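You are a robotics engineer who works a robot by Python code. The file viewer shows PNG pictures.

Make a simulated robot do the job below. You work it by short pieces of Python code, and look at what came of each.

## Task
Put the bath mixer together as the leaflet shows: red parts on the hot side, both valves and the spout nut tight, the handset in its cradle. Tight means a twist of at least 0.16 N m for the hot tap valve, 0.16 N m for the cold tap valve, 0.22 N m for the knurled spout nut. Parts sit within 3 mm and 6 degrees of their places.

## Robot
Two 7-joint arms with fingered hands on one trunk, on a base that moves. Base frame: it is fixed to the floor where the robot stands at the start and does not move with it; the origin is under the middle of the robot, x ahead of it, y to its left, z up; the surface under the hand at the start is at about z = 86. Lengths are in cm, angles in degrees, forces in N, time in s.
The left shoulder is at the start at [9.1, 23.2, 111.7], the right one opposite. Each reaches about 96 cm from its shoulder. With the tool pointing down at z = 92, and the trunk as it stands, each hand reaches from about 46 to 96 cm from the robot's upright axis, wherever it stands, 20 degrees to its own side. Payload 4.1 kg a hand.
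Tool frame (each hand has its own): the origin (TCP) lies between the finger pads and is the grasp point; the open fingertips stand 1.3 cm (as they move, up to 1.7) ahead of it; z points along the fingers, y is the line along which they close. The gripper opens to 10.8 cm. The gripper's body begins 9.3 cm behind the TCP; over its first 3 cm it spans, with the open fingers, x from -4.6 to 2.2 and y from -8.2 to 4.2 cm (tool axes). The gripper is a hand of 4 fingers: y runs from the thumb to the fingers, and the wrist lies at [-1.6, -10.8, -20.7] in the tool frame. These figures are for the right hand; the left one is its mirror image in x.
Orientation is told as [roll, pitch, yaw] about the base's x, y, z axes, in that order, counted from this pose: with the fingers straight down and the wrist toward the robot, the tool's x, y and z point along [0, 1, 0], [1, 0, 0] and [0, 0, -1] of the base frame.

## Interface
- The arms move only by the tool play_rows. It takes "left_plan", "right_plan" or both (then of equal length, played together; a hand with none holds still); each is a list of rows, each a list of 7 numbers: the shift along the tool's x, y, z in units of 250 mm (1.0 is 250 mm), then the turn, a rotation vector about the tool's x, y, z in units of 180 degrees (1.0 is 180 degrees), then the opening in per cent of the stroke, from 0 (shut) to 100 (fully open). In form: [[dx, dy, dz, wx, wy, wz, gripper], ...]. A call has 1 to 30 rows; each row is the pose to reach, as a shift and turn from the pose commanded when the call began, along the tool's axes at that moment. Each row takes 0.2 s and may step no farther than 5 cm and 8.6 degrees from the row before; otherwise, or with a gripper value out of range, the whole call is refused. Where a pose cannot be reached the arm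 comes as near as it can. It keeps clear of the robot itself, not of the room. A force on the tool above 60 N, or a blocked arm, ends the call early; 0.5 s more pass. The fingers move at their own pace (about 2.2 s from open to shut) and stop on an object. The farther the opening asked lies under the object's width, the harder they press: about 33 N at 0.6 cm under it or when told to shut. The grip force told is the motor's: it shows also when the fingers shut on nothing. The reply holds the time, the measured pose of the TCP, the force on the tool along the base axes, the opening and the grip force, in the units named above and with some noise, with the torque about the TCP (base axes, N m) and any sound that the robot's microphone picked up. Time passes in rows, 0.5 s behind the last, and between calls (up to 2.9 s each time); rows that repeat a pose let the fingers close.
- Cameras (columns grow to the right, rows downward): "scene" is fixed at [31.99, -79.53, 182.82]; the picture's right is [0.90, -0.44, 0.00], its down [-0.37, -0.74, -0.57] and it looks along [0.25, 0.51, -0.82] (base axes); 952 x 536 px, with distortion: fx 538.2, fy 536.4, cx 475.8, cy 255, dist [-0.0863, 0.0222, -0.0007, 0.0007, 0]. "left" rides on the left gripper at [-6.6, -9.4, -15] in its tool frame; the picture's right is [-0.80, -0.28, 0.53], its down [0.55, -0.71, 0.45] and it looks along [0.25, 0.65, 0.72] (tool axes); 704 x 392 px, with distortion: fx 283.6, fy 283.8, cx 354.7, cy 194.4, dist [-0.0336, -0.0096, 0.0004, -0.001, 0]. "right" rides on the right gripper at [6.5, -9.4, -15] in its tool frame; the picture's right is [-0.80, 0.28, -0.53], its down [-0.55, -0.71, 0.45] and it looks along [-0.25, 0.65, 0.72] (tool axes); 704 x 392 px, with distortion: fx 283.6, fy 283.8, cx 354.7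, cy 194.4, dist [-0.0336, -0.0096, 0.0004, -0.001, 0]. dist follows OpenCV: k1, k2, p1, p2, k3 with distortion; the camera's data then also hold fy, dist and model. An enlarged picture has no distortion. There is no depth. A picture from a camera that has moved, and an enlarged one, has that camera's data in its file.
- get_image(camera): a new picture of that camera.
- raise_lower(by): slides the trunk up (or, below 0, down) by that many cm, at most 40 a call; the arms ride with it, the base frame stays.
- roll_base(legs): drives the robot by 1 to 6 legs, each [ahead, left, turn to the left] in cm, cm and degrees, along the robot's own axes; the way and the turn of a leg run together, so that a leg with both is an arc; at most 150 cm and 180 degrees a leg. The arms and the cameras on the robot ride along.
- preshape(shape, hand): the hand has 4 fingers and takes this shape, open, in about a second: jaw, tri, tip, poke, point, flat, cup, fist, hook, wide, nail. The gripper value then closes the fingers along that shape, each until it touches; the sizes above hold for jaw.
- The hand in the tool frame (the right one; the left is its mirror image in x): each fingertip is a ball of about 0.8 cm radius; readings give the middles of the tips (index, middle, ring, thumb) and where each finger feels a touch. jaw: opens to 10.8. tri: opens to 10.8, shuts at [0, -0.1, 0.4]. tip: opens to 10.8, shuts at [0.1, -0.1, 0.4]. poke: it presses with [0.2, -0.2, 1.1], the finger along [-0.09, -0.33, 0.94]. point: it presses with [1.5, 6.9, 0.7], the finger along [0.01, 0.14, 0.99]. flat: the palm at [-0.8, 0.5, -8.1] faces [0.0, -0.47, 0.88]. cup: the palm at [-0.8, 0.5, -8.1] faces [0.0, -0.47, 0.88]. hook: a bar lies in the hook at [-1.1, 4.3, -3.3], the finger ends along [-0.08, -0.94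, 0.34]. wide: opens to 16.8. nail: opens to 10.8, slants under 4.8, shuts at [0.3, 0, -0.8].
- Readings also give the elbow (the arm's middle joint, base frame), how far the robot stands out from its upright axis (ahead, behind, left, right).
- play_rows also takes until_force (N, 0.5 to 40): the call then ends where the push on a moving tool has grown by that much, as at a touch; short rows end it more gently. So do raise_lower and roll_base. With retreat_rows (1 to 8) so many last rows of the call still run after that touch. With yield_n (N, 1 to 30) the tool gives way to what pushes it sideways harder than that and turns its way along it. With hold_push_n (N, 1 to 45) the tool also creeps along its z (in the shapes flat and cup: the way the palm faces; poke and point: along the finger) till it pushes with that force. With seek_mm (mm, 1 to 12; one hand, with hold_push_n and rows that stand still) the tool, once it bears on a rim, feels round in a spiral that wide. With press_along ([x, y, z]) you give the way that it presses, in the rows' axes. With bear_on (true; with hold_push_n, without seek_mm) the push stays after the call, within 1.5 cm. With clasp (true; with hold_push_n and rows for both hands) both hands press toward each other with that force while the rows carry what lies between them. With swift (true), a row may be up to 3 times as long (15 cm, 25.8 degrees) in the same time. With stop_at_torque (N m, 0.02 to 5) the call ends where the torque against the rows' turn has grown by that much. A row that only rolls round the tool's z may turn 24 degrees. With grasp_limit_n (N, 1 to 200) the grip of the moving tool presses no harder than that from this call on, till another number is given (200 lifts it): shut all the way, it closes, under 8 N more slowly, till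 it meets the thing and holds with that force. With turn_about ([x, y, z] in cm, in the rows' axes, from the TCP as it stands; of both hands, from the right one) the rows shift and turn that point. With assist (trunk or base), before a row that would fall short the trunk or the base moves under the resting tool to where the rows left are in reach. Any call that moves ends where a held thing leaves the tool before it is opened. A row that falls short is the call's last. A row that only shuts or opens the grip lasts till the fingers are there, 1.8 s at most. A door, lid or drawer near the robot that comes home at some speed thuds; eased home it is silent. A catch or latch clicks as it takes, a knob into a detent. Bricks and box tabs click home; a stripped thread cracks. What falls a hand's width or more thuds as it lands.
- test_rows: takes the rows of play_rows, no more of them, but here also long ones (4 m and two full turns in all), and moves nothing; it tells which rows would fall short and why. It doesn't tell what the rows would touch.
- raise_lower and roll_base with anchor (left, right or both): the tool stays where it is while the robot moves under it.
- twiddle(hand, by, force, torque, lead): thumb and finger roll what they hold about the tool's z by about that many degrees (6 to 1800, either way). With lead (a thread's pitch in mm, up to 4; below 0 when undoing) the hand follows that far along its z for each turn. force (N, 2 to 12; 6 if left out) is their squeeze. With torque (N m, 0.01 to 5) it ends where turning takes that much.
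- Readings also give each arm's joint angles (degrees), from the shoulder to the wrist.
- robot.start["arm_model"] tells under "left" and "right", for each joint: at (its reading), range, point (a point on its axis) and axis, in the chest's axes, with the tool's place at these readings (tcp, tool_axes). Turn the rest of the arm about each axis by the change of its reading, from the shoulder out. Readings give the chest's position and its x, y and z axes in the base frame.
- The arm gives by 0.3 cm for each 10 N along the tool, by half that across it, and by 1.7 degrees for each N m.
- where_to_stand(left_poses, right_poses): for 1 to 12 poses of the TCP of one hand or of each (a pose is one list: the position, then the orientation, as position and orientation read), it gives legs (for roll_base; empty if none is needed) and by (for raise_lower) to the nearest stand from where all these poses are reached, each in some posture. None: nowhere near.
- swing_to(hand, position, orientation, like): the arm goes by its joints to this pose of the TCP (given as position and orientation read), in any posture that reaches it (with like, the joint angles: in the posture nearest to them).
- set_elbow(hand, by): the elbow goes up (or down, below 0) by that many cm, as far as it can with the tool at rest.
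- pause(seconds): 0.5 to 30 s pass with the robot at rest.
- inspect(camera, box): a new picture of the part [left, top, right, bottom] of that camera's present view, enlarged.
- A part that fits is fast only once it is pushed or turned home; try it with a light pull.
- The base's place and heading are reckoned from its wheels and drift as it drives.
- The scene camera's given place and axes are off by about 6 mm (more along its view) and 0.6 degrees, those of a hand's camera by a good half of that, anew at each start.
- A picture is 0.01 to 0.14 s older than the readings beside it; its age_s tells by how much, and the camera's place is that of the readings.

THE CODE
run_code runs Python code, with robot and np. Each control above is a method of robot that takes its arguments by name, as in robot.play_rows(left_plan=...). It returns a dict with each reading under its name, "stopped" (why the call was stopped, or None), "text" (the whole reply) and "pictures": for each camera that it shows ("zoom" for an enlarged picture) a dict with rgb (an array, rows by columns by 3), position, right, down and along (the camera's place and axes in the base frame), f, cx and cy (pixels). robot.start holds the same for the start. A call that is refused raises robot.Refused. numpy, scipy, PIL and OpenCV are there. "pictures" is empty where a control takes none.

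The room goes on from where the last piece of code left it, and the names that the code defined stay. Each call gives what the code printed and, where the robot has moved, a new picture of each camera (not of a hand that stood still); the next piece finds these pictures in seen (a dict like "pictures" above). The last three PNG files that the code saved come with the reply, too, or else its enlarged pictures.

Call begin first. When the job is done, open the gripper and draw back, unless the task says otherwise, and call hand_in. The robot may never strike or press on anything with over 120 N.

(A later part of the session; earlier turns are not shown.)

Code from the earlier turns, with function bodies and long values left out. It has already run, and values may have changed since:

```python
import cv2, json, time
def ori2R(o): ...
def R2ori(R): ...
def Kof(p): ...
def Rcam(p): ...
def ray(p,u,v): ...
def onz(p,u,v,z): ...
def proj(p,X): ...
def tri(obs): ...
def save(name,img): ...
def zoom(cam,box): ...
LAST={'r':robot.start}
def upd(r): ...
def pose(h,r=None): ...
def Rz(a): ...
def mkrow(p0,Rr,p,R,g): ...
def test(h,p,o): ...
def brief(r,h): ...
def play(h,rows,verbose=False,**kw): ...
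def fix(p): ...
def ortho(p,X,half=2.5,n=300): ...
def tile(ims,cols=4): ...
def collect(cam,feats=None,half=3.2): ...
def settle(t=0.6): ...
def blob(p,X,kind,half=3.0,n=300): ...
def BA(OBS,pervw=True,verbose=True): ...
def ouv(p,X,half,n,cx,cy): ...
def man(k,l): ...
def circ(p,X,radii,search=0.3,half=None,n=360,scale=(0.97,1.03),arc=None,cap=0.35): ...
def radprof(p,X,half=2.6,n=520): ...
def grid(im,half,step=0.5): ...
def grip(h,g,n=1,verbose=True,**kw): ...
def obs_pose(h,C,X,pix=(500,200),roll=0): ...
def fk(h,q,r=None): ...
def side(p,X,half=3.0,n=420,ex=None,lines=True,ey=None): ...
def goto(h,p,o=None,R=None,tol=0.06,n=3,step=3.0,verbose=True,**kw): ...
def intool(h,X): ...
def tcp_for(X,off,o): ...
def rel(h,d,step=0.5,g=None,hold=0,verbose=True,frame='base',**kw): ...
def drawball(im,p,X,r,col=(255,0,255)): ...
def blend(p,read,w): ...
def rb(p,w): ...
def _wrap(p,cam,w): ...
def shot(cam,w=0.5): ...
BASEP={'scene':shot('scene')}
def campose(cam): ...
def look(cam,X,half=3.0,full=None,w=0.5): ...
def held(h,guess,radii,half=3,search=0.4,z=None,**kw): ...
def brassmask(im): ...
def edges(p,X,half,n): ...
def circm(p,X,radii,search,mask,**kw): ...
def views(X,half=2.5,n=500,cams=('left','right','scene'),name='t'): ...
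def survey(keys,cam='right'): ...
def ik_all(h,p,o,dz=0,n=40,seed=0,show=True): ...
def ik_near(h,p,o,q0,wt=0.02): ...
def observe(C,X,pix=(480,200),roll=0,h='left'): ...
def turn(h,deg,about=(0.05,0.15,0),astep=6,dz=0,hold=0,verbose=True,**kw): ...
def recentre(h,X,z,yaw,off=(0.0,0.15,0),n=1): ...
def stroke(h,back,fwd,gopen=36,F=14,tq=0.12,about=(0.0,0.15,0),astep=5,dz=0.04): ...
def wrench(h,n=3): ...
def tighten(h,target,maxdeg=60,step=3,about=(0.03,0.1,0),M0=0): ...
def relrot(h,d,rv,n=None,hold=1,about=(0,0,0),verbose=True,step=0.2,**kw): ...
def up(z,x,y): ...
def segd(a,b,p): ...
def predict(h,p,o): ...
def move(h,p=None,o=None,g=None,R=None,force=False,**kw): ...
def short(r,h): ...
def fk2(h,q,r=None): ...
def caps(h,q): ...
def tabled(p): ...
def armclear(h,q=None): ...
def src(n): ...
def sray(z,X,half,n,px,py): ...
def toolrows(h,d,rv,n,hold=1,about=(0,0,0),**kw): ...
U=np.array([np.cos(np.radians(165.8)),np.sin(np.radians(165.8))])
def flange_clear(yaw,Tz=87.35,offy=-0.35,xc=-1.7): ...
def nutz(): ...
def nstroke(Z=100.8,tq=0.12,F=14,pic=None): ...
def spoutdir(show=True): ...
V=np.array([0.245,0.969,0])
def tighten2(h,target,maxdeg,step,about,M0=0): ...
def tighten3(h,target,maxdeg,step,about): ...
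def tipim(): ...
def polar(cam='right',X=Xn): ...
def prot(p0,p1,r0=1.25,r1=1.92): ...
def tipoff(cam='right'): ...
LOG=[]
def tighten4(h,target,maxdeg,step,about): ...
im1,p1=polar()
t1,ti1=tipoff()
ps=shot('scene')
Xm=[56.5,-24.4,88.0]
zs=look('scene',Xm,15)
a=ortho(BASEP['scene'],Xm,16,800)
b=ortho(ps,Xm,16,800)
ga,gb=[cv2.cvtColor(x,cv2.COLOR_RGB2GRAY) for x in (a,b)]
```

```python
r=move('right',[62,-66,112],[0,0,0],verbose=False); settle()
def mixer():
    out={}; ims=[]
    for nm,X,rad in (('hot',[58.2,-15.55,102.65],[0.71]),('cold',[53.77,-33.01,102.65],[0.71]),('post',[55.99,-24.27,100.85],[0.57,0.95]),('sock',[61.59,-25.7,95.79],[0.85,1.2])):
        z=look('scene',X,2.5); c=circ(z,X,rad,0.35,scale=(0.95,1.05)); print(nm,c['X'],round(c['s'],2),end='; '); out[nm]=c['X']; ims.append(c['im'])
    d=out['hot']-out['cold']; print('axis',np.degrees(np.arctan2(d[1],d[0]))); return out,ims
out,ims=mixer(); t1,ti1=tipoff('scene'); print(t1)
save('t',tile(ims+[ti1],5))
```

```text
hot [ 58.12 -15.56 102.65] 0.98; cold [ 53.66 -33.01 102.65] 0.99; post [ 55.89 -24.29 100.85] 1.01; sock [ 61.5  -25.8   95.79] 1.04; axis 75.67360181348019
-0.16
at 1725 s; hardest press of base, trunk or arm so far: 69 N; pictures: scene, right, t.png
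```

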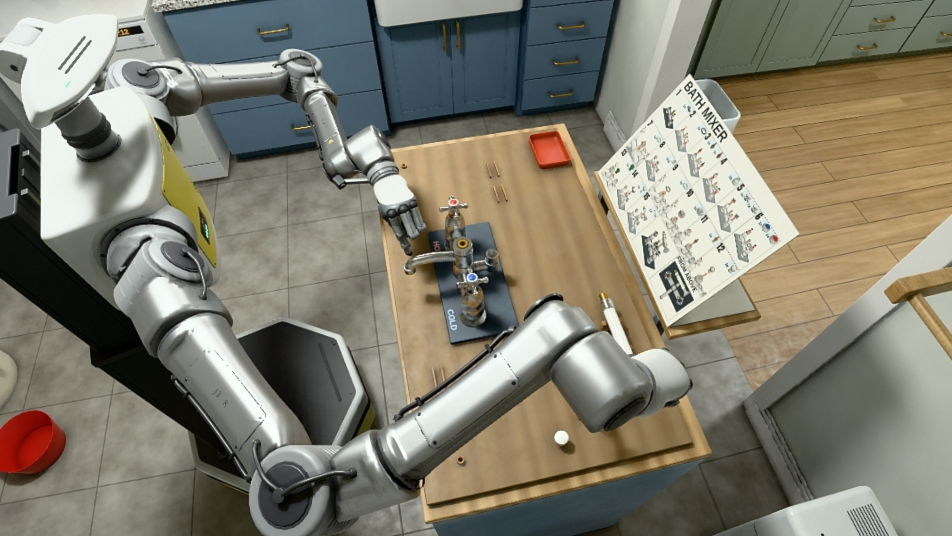

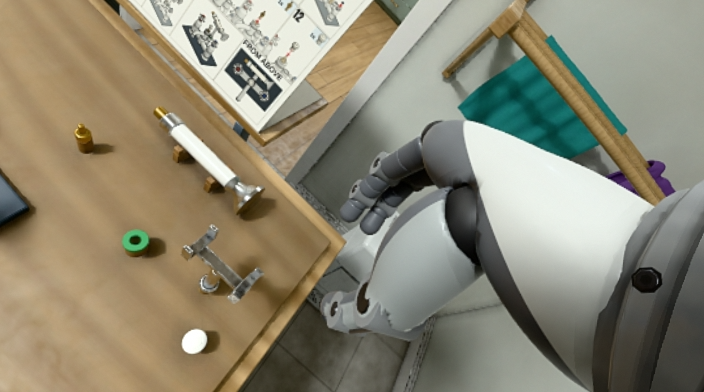

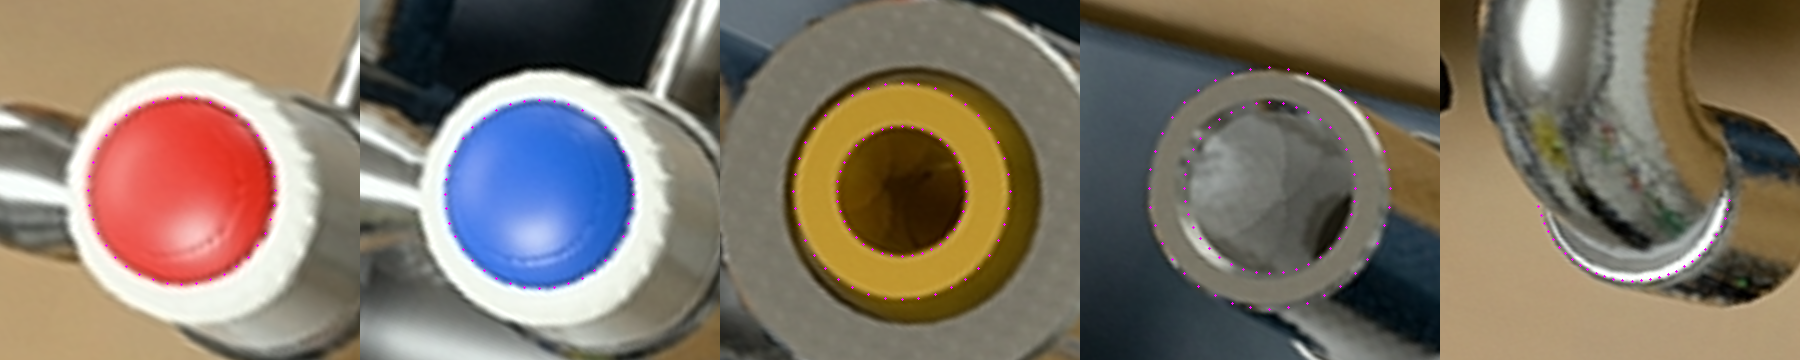

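```python
POST=np.array([55.90,-24.29]); Xr=np.array([*(POST+10.7*U),96.7]); Xn=np.array([*POST,100.75])
r=move('right',[56,-35,112],[0,0,35],verbose=False)
o=[0,0,56]; r=move('right',tcp_for([*POST,108],(0.02,0.03,0),o),o,verbose=False)
r=goto('right',tcp_for([*POST,102.4],(0.02,0.03,0),o),o,n=1,step=1,until_force=5,verbose=False)
z=look('right',Xn,3.5,w=1); c=circ(z,Xn,[1.13,1.78],0.4); t=intool('right',c['X']); print(t)
r=rel('right',[t[0]-0.02,t[1]-0.03,pose('right')[0][2]-100.45],step=0.2,frame='tool',until_force=4,hold=1)
r=grip('right',0,7,grasp_limit_n=22)
r=rel('left',-V*1.2+np.array([-0.35,0.05,0]),step=0.15,until_force=1.5,hold=1)
if not r['stopped']: r=rel('left',-V*1.2,step=0.05,until_force=1.5,hold=1)
im0,p0=polar(X=Xn); t0,ti0=tipoff(); print(t0)
save('t',tile([im0[::2,::2],ti0[:330,:330]],2))
```

```text
[ 0.14 -0.01  1.68]
t=1734.8 right p=[ 55.77 -24.34 100.45] o=[-0.1, 0.0, 56.1] F=[-0.5, 0.5, 1.1] M=[-0.02, -0.02, 0.02] w=4.94 gf=0.2
t=1737.3 right p=[ 55.81 -24.36 100.44] o=[-0.1, 0.0, 56.1] F=[1.52, -0.25, 0.01] M=[0.01, 0.03, 0.0] w=2.4 gf=22.1 | right joints allow a turn about the tool's z of: [140.0, -190.0] | hardest press of base, trunk or arm so far: 69 N | stops so far: 1 | right_touch: [[0.88, 1.58, 0.5], [-0.75, 1.52, 0.37], -, [0.04, -1.78, 0.3]] [[1.06, 2.06, 0.53], [-1.04, 1.96, 0.36], [-2.72, -0.54, -7.08], [-0.16, -2.31, 0.32]]
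t=1739.8 left p=[ 46.38 -18.9   96.22] o=[-0.6, -40.1, -87.8] F=[-0.3, -0.4, -0.2] M=[-0.01, -0.02, 0.0] w=0.0 gf=0.1
t=1745.4 left p=[ 46.08 -20.05  96.19] o=[-0.6, -40.2, -87.7] F=[-0.6, 2.5, 0.7] M=[0.01, -0.05, 0.01] w=0.0 gf=0.1 STOP:stopped in row 25 (left hand): the force on the tool changed by as much as was asked; the commanded pose now lies on the row's line, as far along as the tool got | left_touch: [[-0.57, 0.3, 1.1], -, -, -]
-0.37
at 1745 s; hardest press of base, trunk or arm so far: 69 N; pictures: scene, right, left, t.png
```

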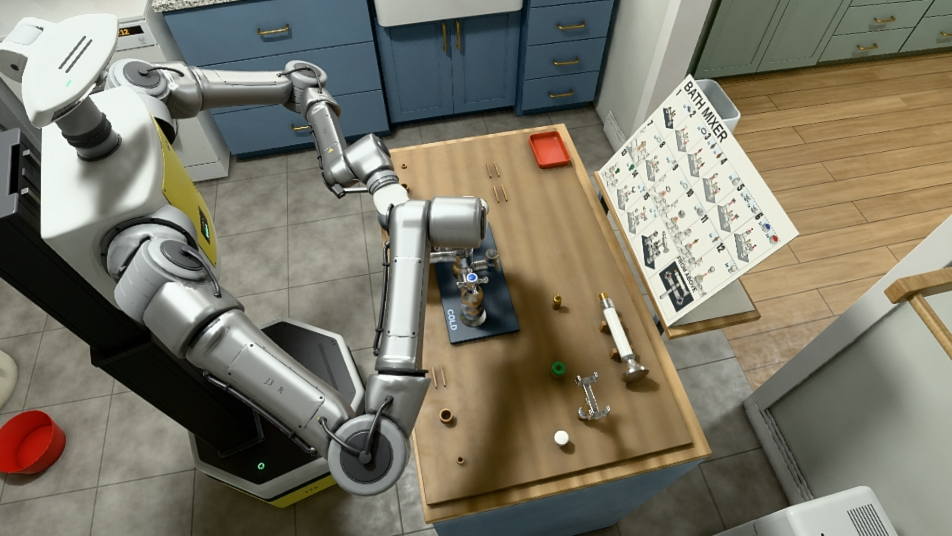

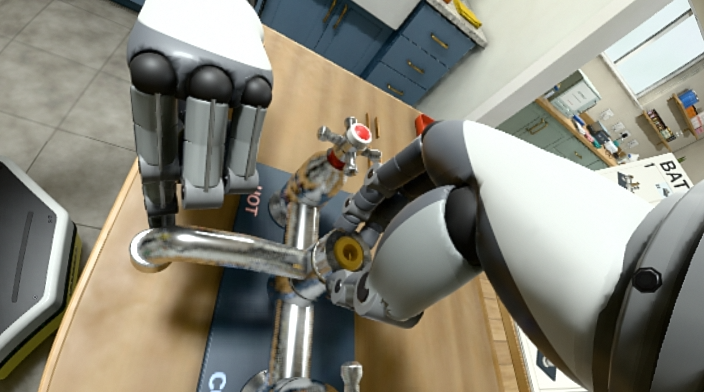

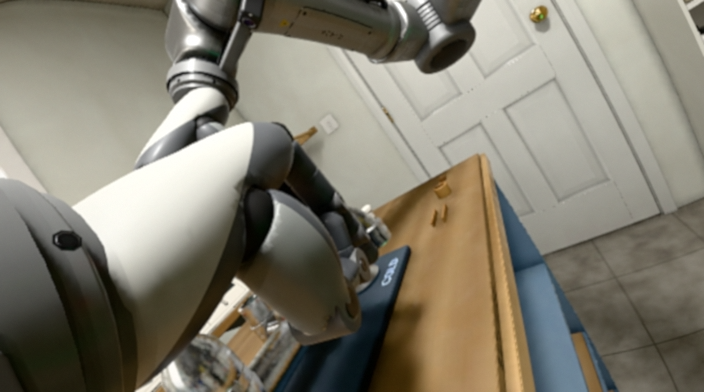

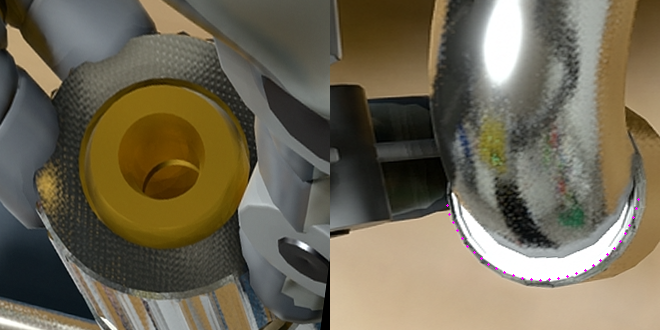

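```python
def tipoff(cam='right',guess=0):
    X=Xr+V*guess; z=look(cam,X,3); c=circ(z,X,[1.15],0.5,arc=(20,160),scale=(1,1)); return round(float((c['X']-Xr)[:2]@V[:2]),2),c['im']
def hotcap(cam='right'):
    X=[58.12,-15.56,102.65]; z=look(cam,X,2); return circ(z,X,[0.70],0.4,scale=(0.95,1.05))['X'][:2]
r=turn('right',4,(0.02,0.03,0),astep=1,hold=3,verbose=False); print(wrench('right',2))
im0,p0=polar(X=Xn); t1,ti0=tipoff(guess=-0.37); print(t1,hotcap())
for i in range(6):
    r=rel('left',-V*0.15,step=0.03,hold=2,verbose=False); F,M=wrench('right',2); im1,p1=polar(X=Xn); t1,ti1=tipoff(guess=t1)
    print(r.get('left_mean force'),'Mz',r['right_moment'][2],round(M[2],3),F,'w',r['right_grip_width'],'tip',t1,'nut cw',prot(p0,p1)[:2],hotcap())
    if r.get('left_mean force')[1]>11: break
save('t',tile([im0,im1],2)); save('t2',tile([ti0,ti1],2))
```

```text
(array([ 2.69, -0.64,  0.29]), array([ 0.06, -0.07,  0.24]))
-0.48 [ 58.09 -15.61]
[1.12, 2.98, 0.04] Mz 0.27 0.28 [ 1.03 -0.21  0.22] w 2.12 tip -0.59 nut cw (np.float64(0.0), 0.83) [ 58.1 -15.6]
[0.2, 0.13, 0.07] Mz 0.08 0.125 [2.62 0.74 0.03] w 2.12 tip -0.63 nut cw (np.float64(-1.0), 0.26) [ 58.07 -15.62]
[0.41, 3.52, -0.14] Mz 0.17 0.135 [2.26 0.03 0.34] w 2.12 tip -0.8 nut cw (np.float64(0.0), 0.35) [ 58.07 -15.62]
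[-0.31, 1.51, -0.13] Mz 0.1 0.125 [ 2.54 -0.21 -0.12] w 2.11 tip -0.9 nut cw (np.float64(0.0), 0.39) [ 58.07 -15.62]
[-1.11, 3.79, 0.24] Mz 0.15 0.19 [ 2.63 -0.33  0.21] w 2.11 tip -1.12 nut cw (np.float64(0.0), 0.37) [ 58.06 -15.63]
[0.09, 1.68, 0.09] Mz 0.14 0.11 [ 2.85  0.11 -0.02] w 2.12 tip -1.25 nut cw (np.float64(-1.0), 0.14) [ 58.1  -15.62]
at 1766 s; hardest press of base, trunk or arm so far: 69 N; pictures: scene, right, left, t.png, t2.png
```

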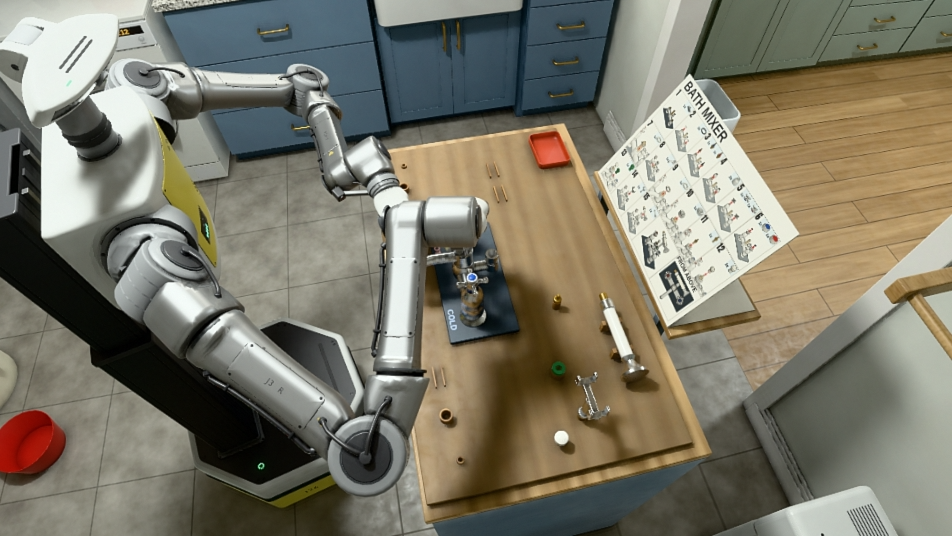

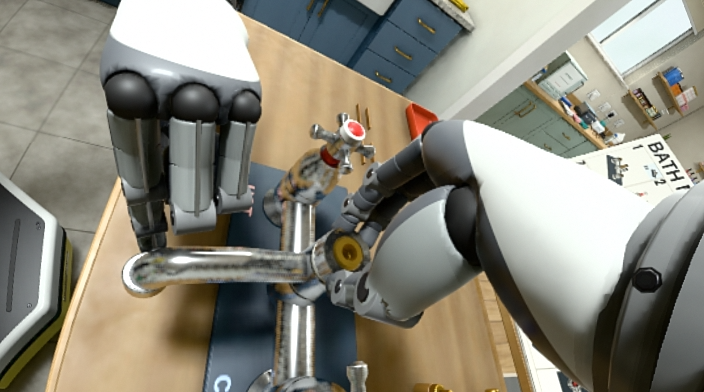

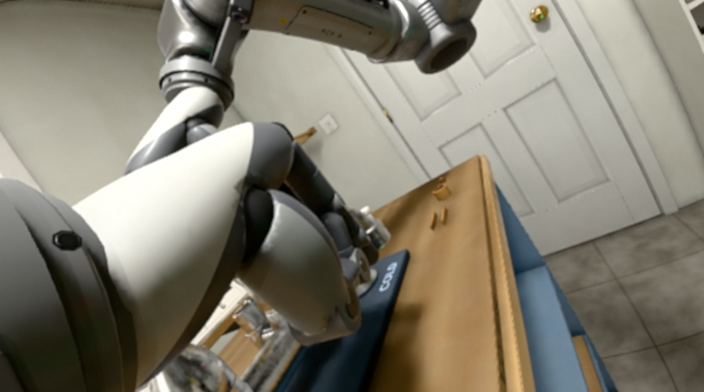

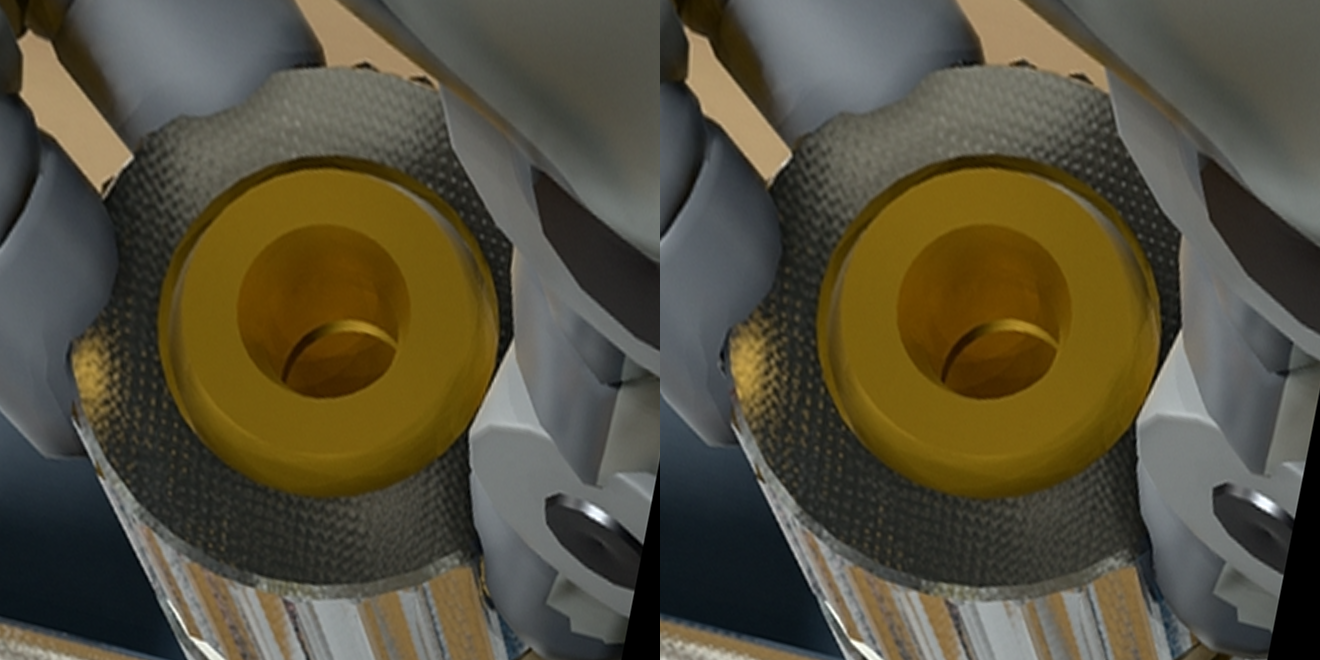

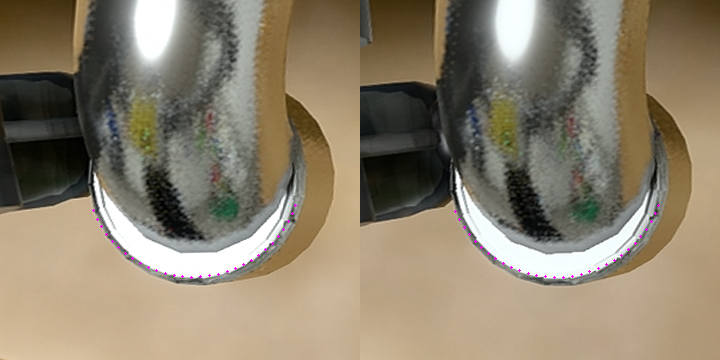

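```python
for uf in (3.5,4.5,5.5,7):
    r=rel('left',V*0.3,step=0.1,hold=1,verbose=False)
    r=rel('left',-V*0.6,step=0.04,until_force=uf,verbose=False); t1,ti1=tipoff(guess=t1)
    print(uf,'stopped' if r['stopped'] else 'ran',r['left_force'],'tip',t1,'Mz',r['right_moment'][2])
    if not r['stopped']: break
r=rel('left',V*0.6,step=0.1,hold=1,verbose=False)
im0,p0=polar(X=Xn); print(wrench('right',2),tipoff(guess=t1)[0])
ims=[im0]
for i in range(4):
    r=turn('right',2.5,(0.02,0.03,0),astep=1,hold=3,verbose=False); F,M=wrench('right',1); im1,p1=polar(X=Xn); ims.append(im1); t1=tipoff(guess=t1)[0]
    print(r['right_orientation'][2],r['right_moment'][2],M[2],'w',r['right_grip_width'],'nut',prot(p0,p1)[:2],'tip',t1,[l for l in r['text'].split('\n') if 'heard' in l])
    if M[2]>0.42 or r['right_grip_width']<1.9: break
save('t',tile([im[20:220,200:520] for im in ims],1))
```

```text
t=1771.2 left p=[ 45.65 -20.82  96.13] o=[-0.6, -40.1, -87.7] F=[0.2, 3.4, 1.0] M=[0.06, 0.0, -0.01] w=0.0 gf=0.1 STOP:stopped in row 15 (left hand): the force on the tool changed by as much as was asked; the commanded pose now lies on the row's line, as far along as the tool got | left_touch: [[-0.51, 0.49, 1.11], -, -, -]
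3.5 stopped [0.2, 3.4, 1.0] tip -1.39 Mz 0.13
4.5 ran [-0.2, 3.4, 0.2] tip -1.58 Mz 0.15
(array([3.08, 0.14, 0.06]), array([ 0.03, -0.05,  0.11])) -1.56
50.3 0.24 0.23 w 2.13 nut (np.float64(3.25), 0.23) tip -1.37 []
47.5 0.29 0.2 w 2.13 nut (np.float64(5.0), 0.38) tip -1.2 []
45.0 0.19 0.19 w 2.13 nut (np.float64(4.5), 0.09) tip -1.02 []
42.9 0.41 0.41 w 2.1 nut (np.float64(-2.25), 0.04) tip -1.17 []
at 1788 s; hardest press of base, trunk or arm so far: 69 N; pictures: scene, right, t.png
```

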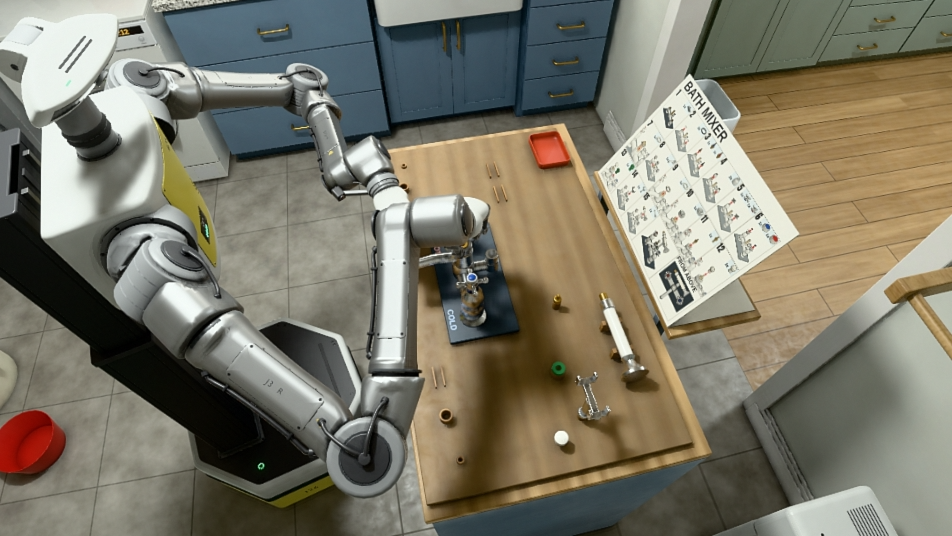

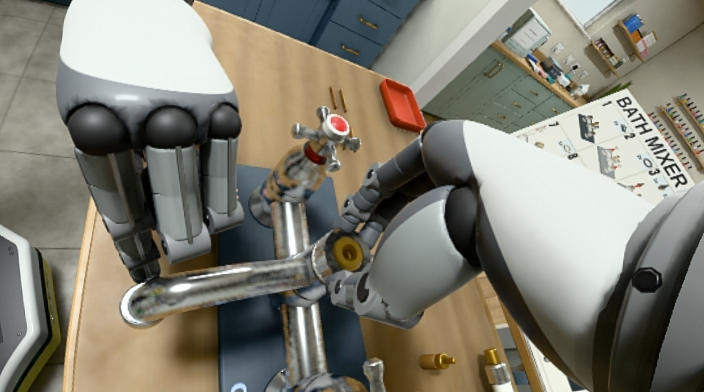

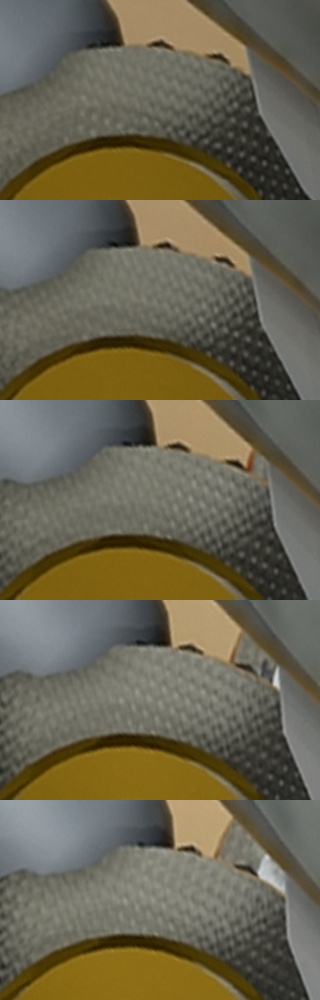

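```python
r=rel('left',V*1.0+np.array([0.1,0,0]),step=0.2,hold=1)
r=turn('right',-6,(0.02,0.03,0),astep=2,hold=1,verbose=False)
def regrip(yaw=70,F=22,Z=100.45):
    grip('right',44,4,verbose=False)
    r=turn('right',pose_yaw()-yaw,(0.02,0.03,0),astep=6,hold=1,until_force=5,verbose=False)
    recentre('right',POST,Z,yaw,off=(0.03,0.0,0),n=1)
    r=grip('right',0,7,grasp_limit_n=F,verbose=False); print(short(r,'right')[:125])
def pose_yaw(): return LAST['r']['right_orientation'][2]
regrip(72)
def tighten5(target,maxdeg,step):
    global t1
    tot=0; h='right'; ms=[]
    while tot<maxdeg:
        r=turn(h,step,(0.03,0.0,0),astep=1.0,hold=2,verbose=False); tot+=step
        m=r[h+'_moment'][2]; r2=settle(0.5); m2=r2[h+'_moment'][2]; L=LAST['r']; t1=tipoff(guess=t1)[0]
        hd=[l for l in (r['text']+r2['text']).split('\n') if 'heard' in l]; ms.append((m+m2)/2)
        print(f"{tot:.0f} yaw={L[h+'_orientation'][2]} Mz={m:.2f},{m2:.2f} F={L.get(h+'_mean force')} w={L[h+'_grip_width']} tip={t1} left F={L.get('left_mean force',L['left_force'])}",hd)
        if r['stopped'] or (len(ms)>1 and min(ms[-2:])>target) or ms[-1]>target+0.08 or hd or L[h+'_grip_width']<1.8: break
tighten5(0.38,48,4)
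```

```text
t=1789.6 left p=[ 45.99 -19.84  96.09] o=[-0.5, -40.1, -87.6] F=[-0.2, 0.1, -0.4] M=[0.01, 0.03, 0.01] w=0.0 gf=0.1
t=1798.7 right p=[ 56.05 -24.16 100.37] o=[0.1, -0.1, 72.2] F=[1.0, 0.2, 0.14] M=[0.02, -0.01, 0.12] w=2.5 gf=22.2 | right_to
4 yaw=68.2 Mz=0.19,0.20 F=[3.06, -0.32, 0.95] w=2.47 tip=-0.92 left F=[-0.12, 0.32, -0.04] []
8 yaw=64.0 Mz=0.19,0.18 F=[1.82, 0.64, -0.32] w=2.44 tip=-0.78 left F=[0.1, 0.2, -0.01] []
12 yaw=60.6 Mz=0.25,0.26 F=[-1.48, 1.13, -0.04] w=2.45 tip=-0.61 left F=[-0.14, -0.14, -0.03] []
16 yaw=56.5 Mz=0.35,0.33 F=[-2.18, -1.23, 0.04] w=2.31 tip=-0.45 left F=[0.15, 0.03, 0.34] []
20 yaw=52.3 Mz=0.18,0.19 F=[-1.4, 1.75, 0.52] w=2.35 tip=-0.26 left F=[0.13, -0.26, 0.18] []
24 yaw=48.4 Mz=0.36,0.24 F=[0.85, 1.04, 0.12] w=2.35 tip=-0.06 left F=[0.13, 0.17, 0.14] []
28 yaw=44.2 Mz=0.25,0.16 F=[1.7, 1.1, -0.36] w=2.37 tip=-0.1 left F=[-0.23, 2.61, 0.11] []
32 yaw=39.7 Mz=0.12,-0.15 F=[8.06, -10.83, 0.92] w=1.36 tip=-0.51 left F=[0.14, 0.75, 0.11] []
at 1817 s; hardest press of base, trunk or arm so far: 69 N; pictures: scene, right, left, 1988_zoom.png, 1991_zoom.png, 1994_zoom.png
```

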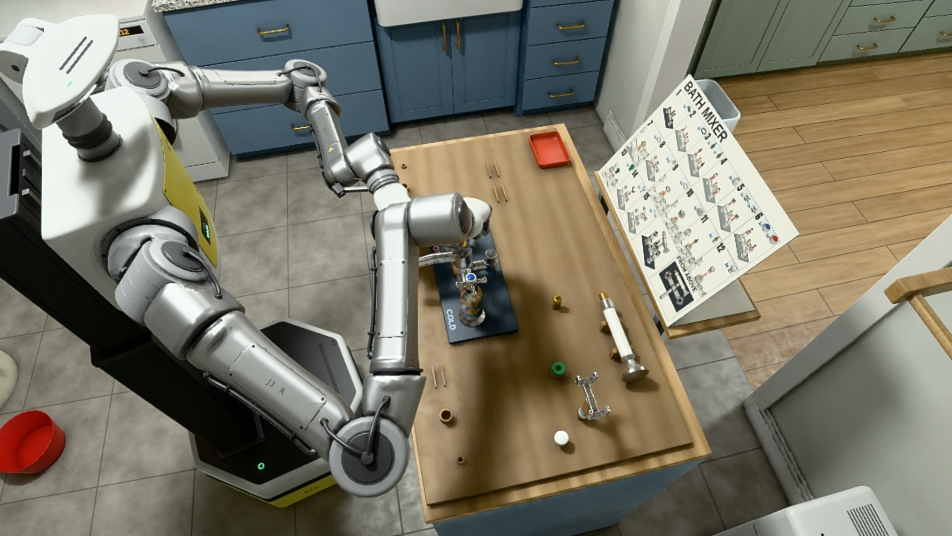

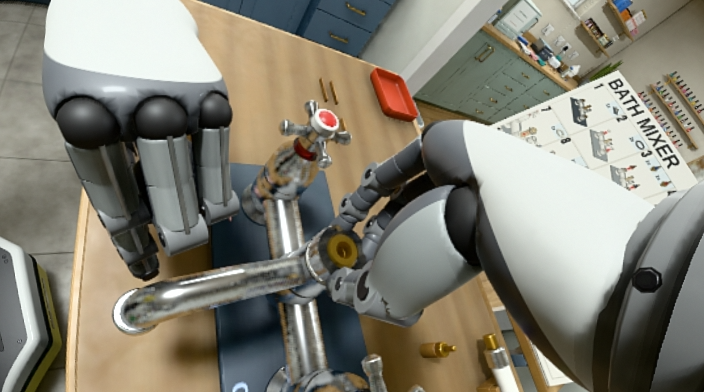

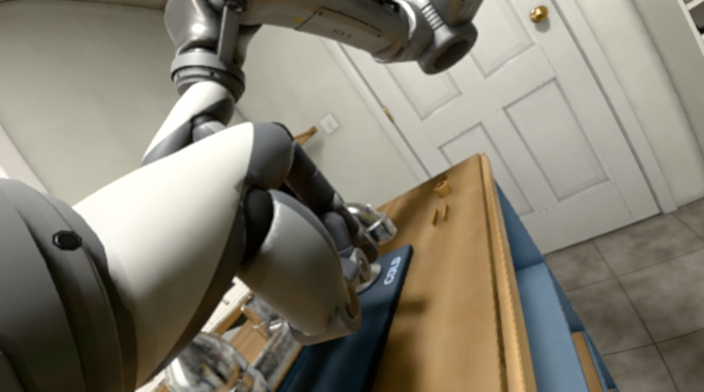

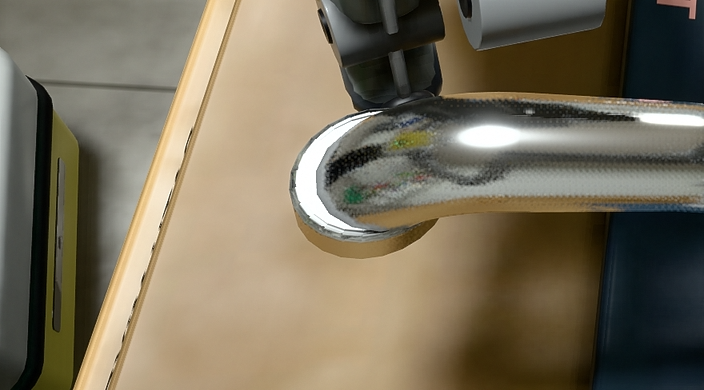

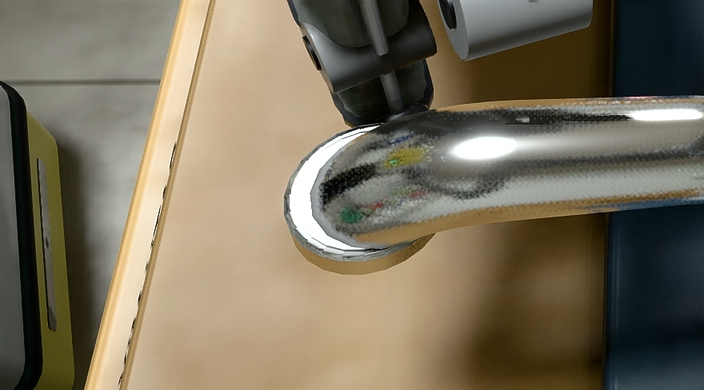

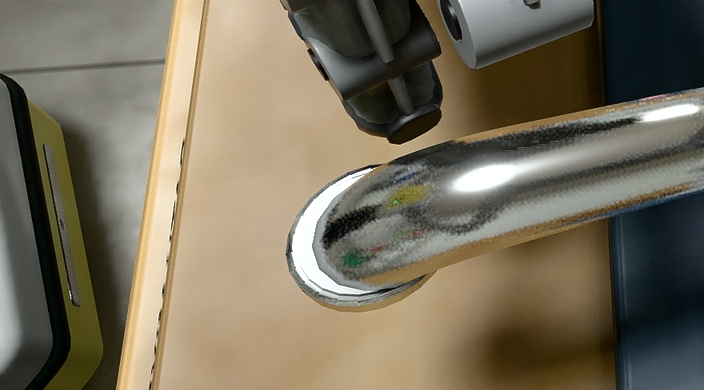

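```python
print([l for l in LAST['r']['text'].split('\n') if l.startswith(('right','heard','chest p','robot'))])
z0=look('right',Xn,5,w=1)
r=grip('right',46,6); print([l for l in r['text'].split('\n') if 'heard' in l])
z1=look('right',Xn,5,w=1)
r=rel('right',[0,0,3.0],step=0.5,hold=1,verbose=False); settle(1.0)
im1,p1=polar(X=Xn); t1,ti1=tipoff(guess=-0.6); print(t1,hotcap())
save('t',tile([z0['rgb'],z1['rgb']],2)); save('t2',tile([im1,cv2.resize(ti1,(660,660))],2))
```

```text
['right_position: [56.23, -24.55, 100.49]', 'right_orientation: [0.0, 0.2, 39.7]', 'right_force: [8.9, -10.3, 1.2]', 'right_mean force: [8.06, -10.83, 0.92]', 'right_moment: [-0.06, 0.03, -0.15]', 'right_grip_width: 1.36', 'right_grip_force: 21.8', 'right_shape: tri', 'right_fingertips: [[1.17, 1.71, 0.43], [-1.11, 0.9, 0.36], [-2.56, -0.53, -7.11], [-0.08, -1.98, 0.36]]', 'right_touch: [[1.06, 1.41, 0.52], [-0.82, 0.81, 0.9], -, [0.04, -1.73, 0.27]]', 'right_joint angles: [38.0, 66.3, -26.4, 132.2, 70.0, -75.1, 24.4]', 'right_elbow: [26.58, -56.4, 109.58]', 'robot x, y, heading: [-0.07, 0.1, 0.0]', 'chest position: [0.58, -0.37, 118.87]']
t=1819.5 right p=[ 56.11 -24.29 100.56] o=[0.1, 0.1, 39.6] F=[1.28, -2.24, 0.26] M=[-0.03, 0.0, 0.01] w=5.07 gf=0.2 | right joints allow a turn about the tool's z of: [130.0, -210.0] | hardest press of base, trunk or arm so far: 69 N | stops so far: 1 [[0.95, 3.14, 0.39], [-1.03, 3.27, 0.32], [-2.7, -0.82, -5.99], [-0.28, -3.35, 0.31]]
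[]
-1.12 [ 57.83 -15.49]
at 1822 s; hardest press of base, trunk or arm so far: 69 N; pictures: scene, right, t.png, t2.png
```

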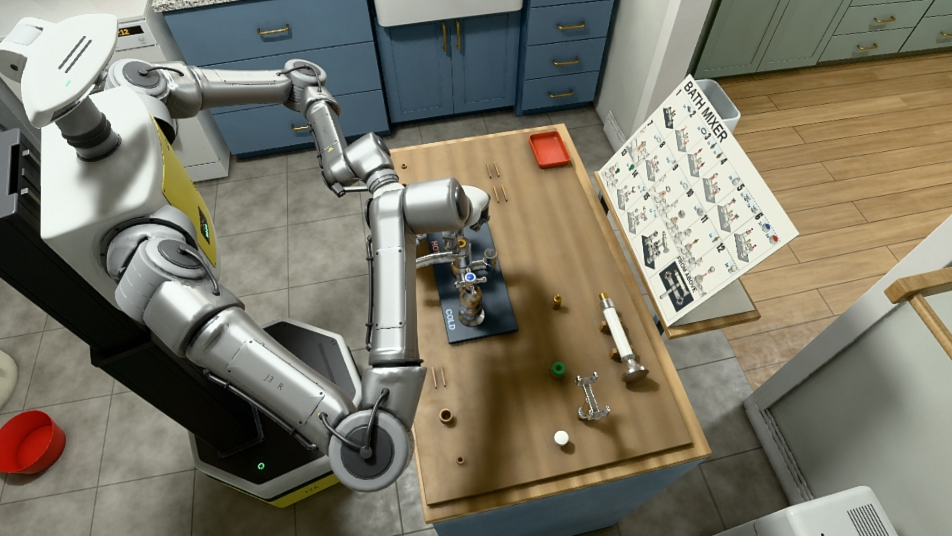

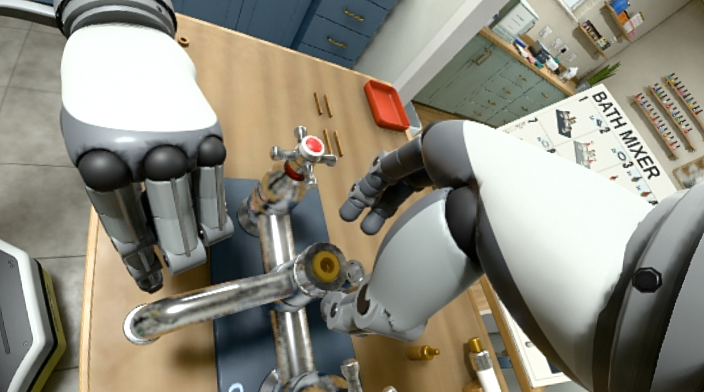

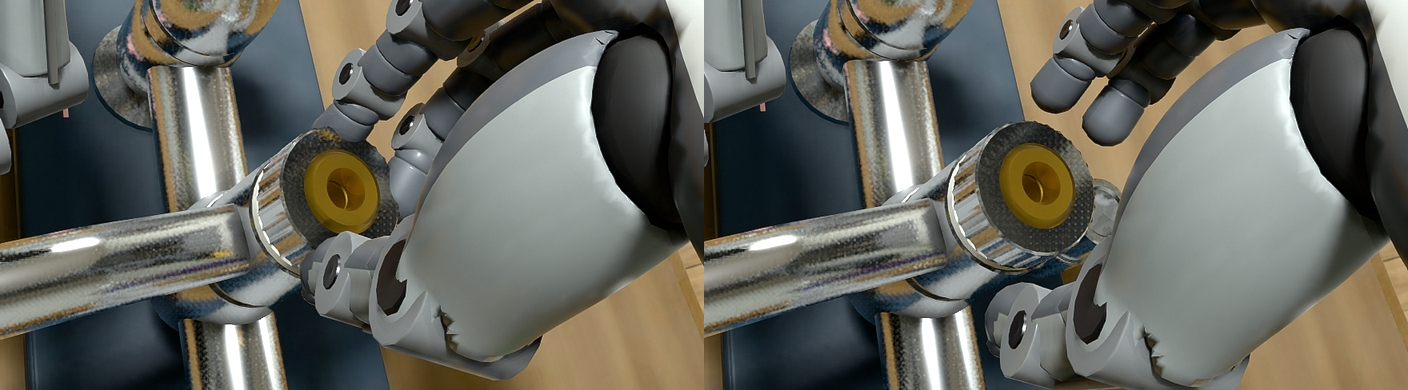

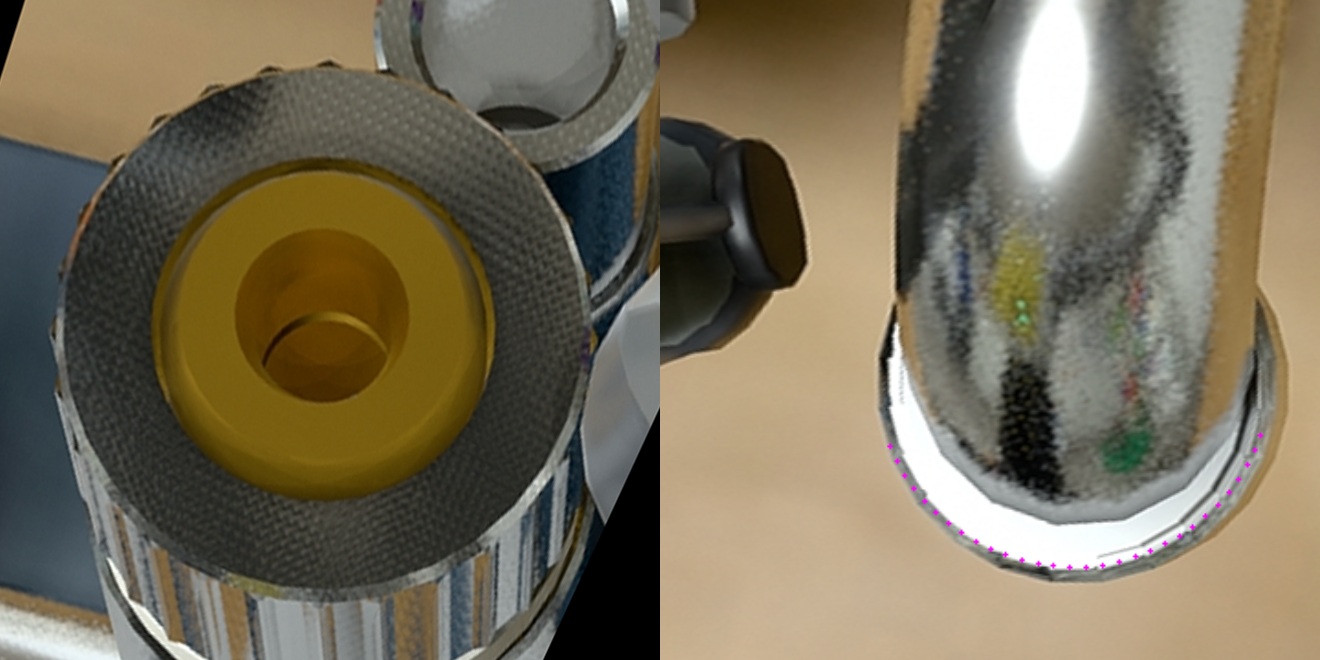

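```python
def mixer_hand(cam='right'):
    out={}
    for nm,X,rad in (('hot',[*HOT,102.65],[0.70]),('cold',[*COLD,102.65],[0.70]),('post',[*POST,100.85],[0.57,0.95])):
        z=look(cam,X,2.5)
        if z is None: continue
        c=circ(z,X,rad,0.45,scale=(0.95,1.05)); out[nm]=c['X'][:2]; print(nm,c['X'][:2],round(c['s'],2),round(c['score'],2),end='; ')
    d=out['hot']-out['post']; print('axis',np.degrees(np.arctan2(d[1],d[0]))); return out
HOT=np.array([57.9,-15.5]); COLD=np.array([53.5,-33.0]); POST=np.array([55.7,-24.25])
out=mixer_hand()
z=look('scene',[*COLD,102.65],2.5); c=circ(z,[*COLD,102.65],[0.71],0.45,scale=(0.95,1.05)); print('scene cold',c['X'])
z=look('scene',[*POST,100.85],2.5); c2=circ(z,[*POST,100.85],[0.57,0.95],0.45); print('scene post',c2['X']); save('t',tile([c['im'],c2['im']],2))
```

```text
hot [ 57.83 -15.48] 1.0 1.18; post [ 55.61 -24.2 ] 1.02 0.91; axis 75.7003415523155
scene cold [ 53.39 -32.79 102.65]
scene post [ 55.63 -24.08 100.85]
at 1822 s; hardest press of base, trunk or arm so far: 69 N; pictures: t.png
```

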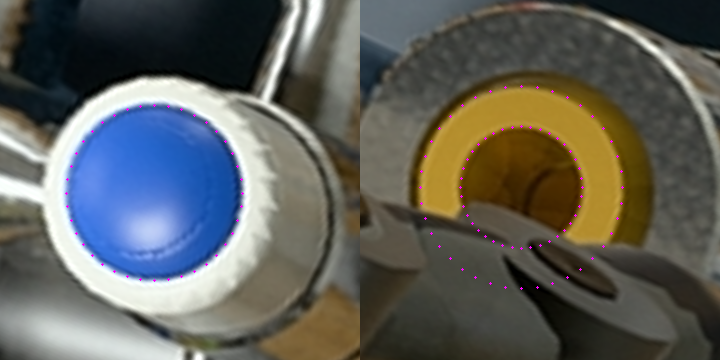

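```python
POST=np.array([55.62,-24.17]); HOT=np.array([57.83,-15.45]); COLD=np.array([53.40,-32.88]); Xr=np.array([*(POST+10.7*U),96.7]); Xn=np.array([*POST,100.75])
r=rel('left',-V*0.4+np.array([-0.3,0,0]),step=0.15,until_force=1.5,hold=1,verbose=False)
if not r['stopped']: r=rel('left',-V*1.2,step=0.05,until_force=1.5,hold=1)
t1=tipoff(guess=-1.2)[0]; print(t1)
def nutstroke(yaw=62,deg=16,F=19,tq=0.42):
    global t1
    grip('right',44,4,verbose=False)
    if abs(pose_yaw()-yaw)>1: turn('right',pose_yaw()-yaw,(0.02,0.03,0),astep=6,hold=1,until_force=5,verbose=False)
    recentre('right',POST,100.45,yaw,off=(-0.08,0.0,0),n=1)
    z=look('right',Xn,3.0,w=1); c=circ(z,Xn,[1.13,1.78],0.4); t=intool('right',c['X']); ima=ortho(z,c['X'],2.2,440)
    r=grip('right',0,7,grasp_limit_n=F,verbose=False); f0=r['right_mean force']; m0=r['right_moment'][2]
    r=turn('right',deg,(0.0,0.0,0),astep=1.5,hold=0,verbose=False,stop_at_torque=tq); m=r['right_moment'][2]
    tips=np.array(r['right_fingertips'])[[0,1,3],:2].round(1).tolist(); t1=tipoff(guess=t1)[0]
    print('off',t[:2],'f0',f0,m0,'| yaw',r['right_orientation'][2],'Mz',m,'F',r['right_force'],'w',r['right_grip_width'],tips,'left',r['left_force'],'tip',t1,[l for l in r['text'].split('\n') if 'heard' in l])
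    return r,ima
ims=[]
for i in range(3):
    r,ima=nutstroke(); ims.append(ima)
    if r['stopped'] or r['right_grip_width']<1.9: break
r=grip('right',44,4,verbose=False)
save('t',tile(ims,3))
```

```text
t=1826.4 left p=[ 45.64 -20.65  96.09] o=[-0.5, -40.0, -87.7] F=[-0.3, 2.1, 0.4] M=[0.01, 0.04, -0.02] w=0.0 gf=0.0 STOP:stopped in row 13 (left hand): the force on the tool changed by as much as was asked; the commanded pose now lies on the row's line, as far along as the tool got | left_touch: [[-0.45, 0.29, 1.15], -, -, -]
-1.35
t=1838.7 right p=[ 55.45 -24.09 100.53] o=[0.3, -0.3, 49.1] F=[-0.7, 0.9, -0.1] M=[0.03, -0.05, 0.34] w=2.71 gf=19.3 STOP:stopped in row 11 (right hand): the torque grew by the amount asked; the commanded pose is now the measured one | right_touch: [[0.76, 1.66, 0.45], [-0.7, 1.67, 0.36], -, [0.0, -1.67, 0.2]]
off [0.01 0.04] f0 [0.34, 1.17, 0.01] -0.02 | yaw 49.1 Mz 0.34 F [-0.7, 0.9, -0.1] w 2.71 [[1.1, 2.0], [-0.9, 2.2], [-0.1, -2.2]] left [-0.2, 3.8, 0.6] tip -0.98 []
at 1841 s; hardest press of base, trunk or arm so far: 69 N; pictures: scene, right, left, t.png
```

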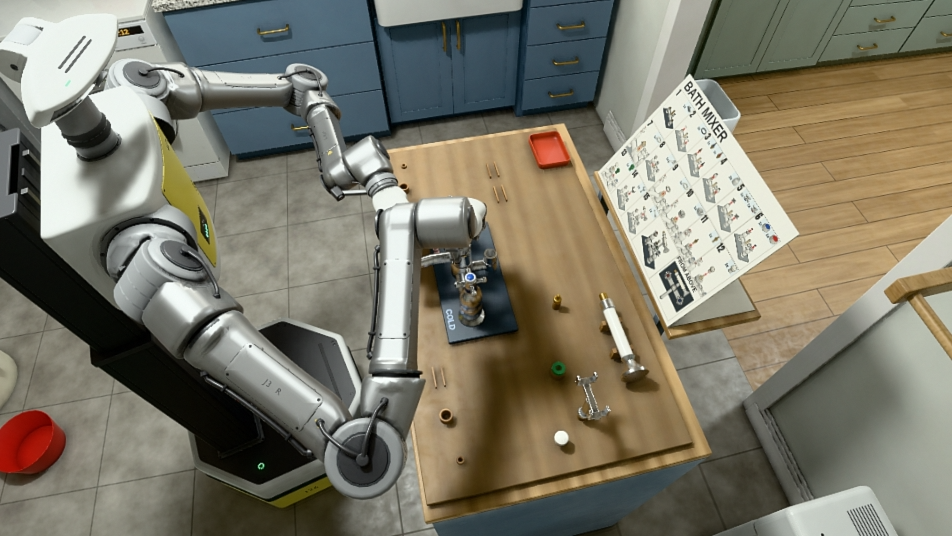

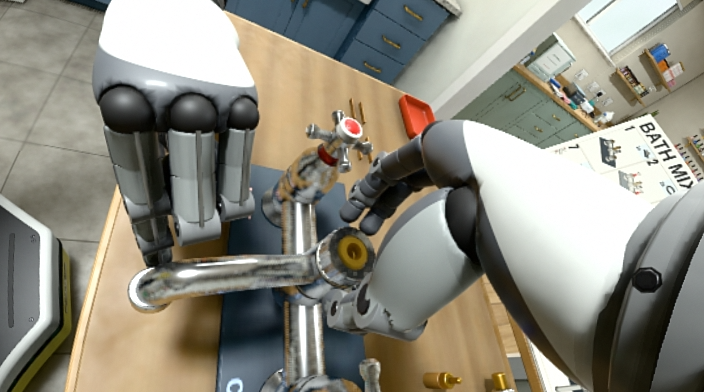

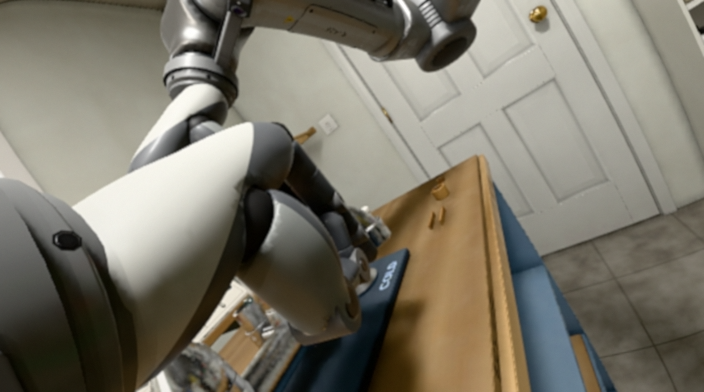

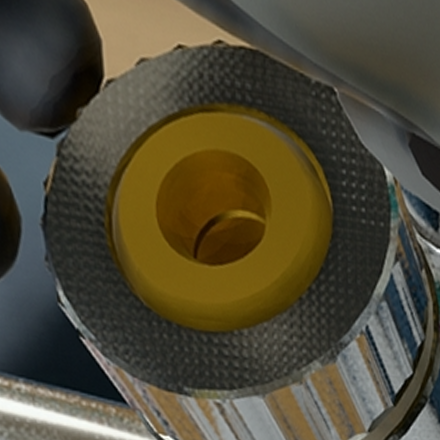

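```python
for i in range(2):
    r,ima=nutstroke(deg=18,F=20,tq=0.5); ims.append(ima)
    if r['right_grip_width']<1.9: break
r=grip('right',44,4,verbose=False)
turn('right',pose_yaw()-62,(0.02,0.03,0),astep=6,hold=1,until_force=5,verbose=False)
z=look('right',Xn,3.0,w=1); c=circ(z,Xn,[1.13,1.78],0.4); ims.append(ortho(z,c['X'],2.2,440)); print(c['X'],tipoff(guess=t1)[0],hotcap())
save('t',tile(ims,4))
```

```text
off [-0.01 -0.11] f0 [-1.55, -1.34, 3.87] 0.03 | yaw 44.2 Mz 0.04 F [-0.5, -2.6, 4.3] w 1.76 [[1.2, 1.6], [-1.0, 1.6], [-0.0, -2.0]] left [0.2, 0.2, 0.1] tip -1.29 []
[ 55.58 -24.1  100.75] -1.25 [ 57.94 -15.29]
at 1855 s; hardest press of base, trunk or arm so far: 69 N; pictures: scene, right, t.png
```

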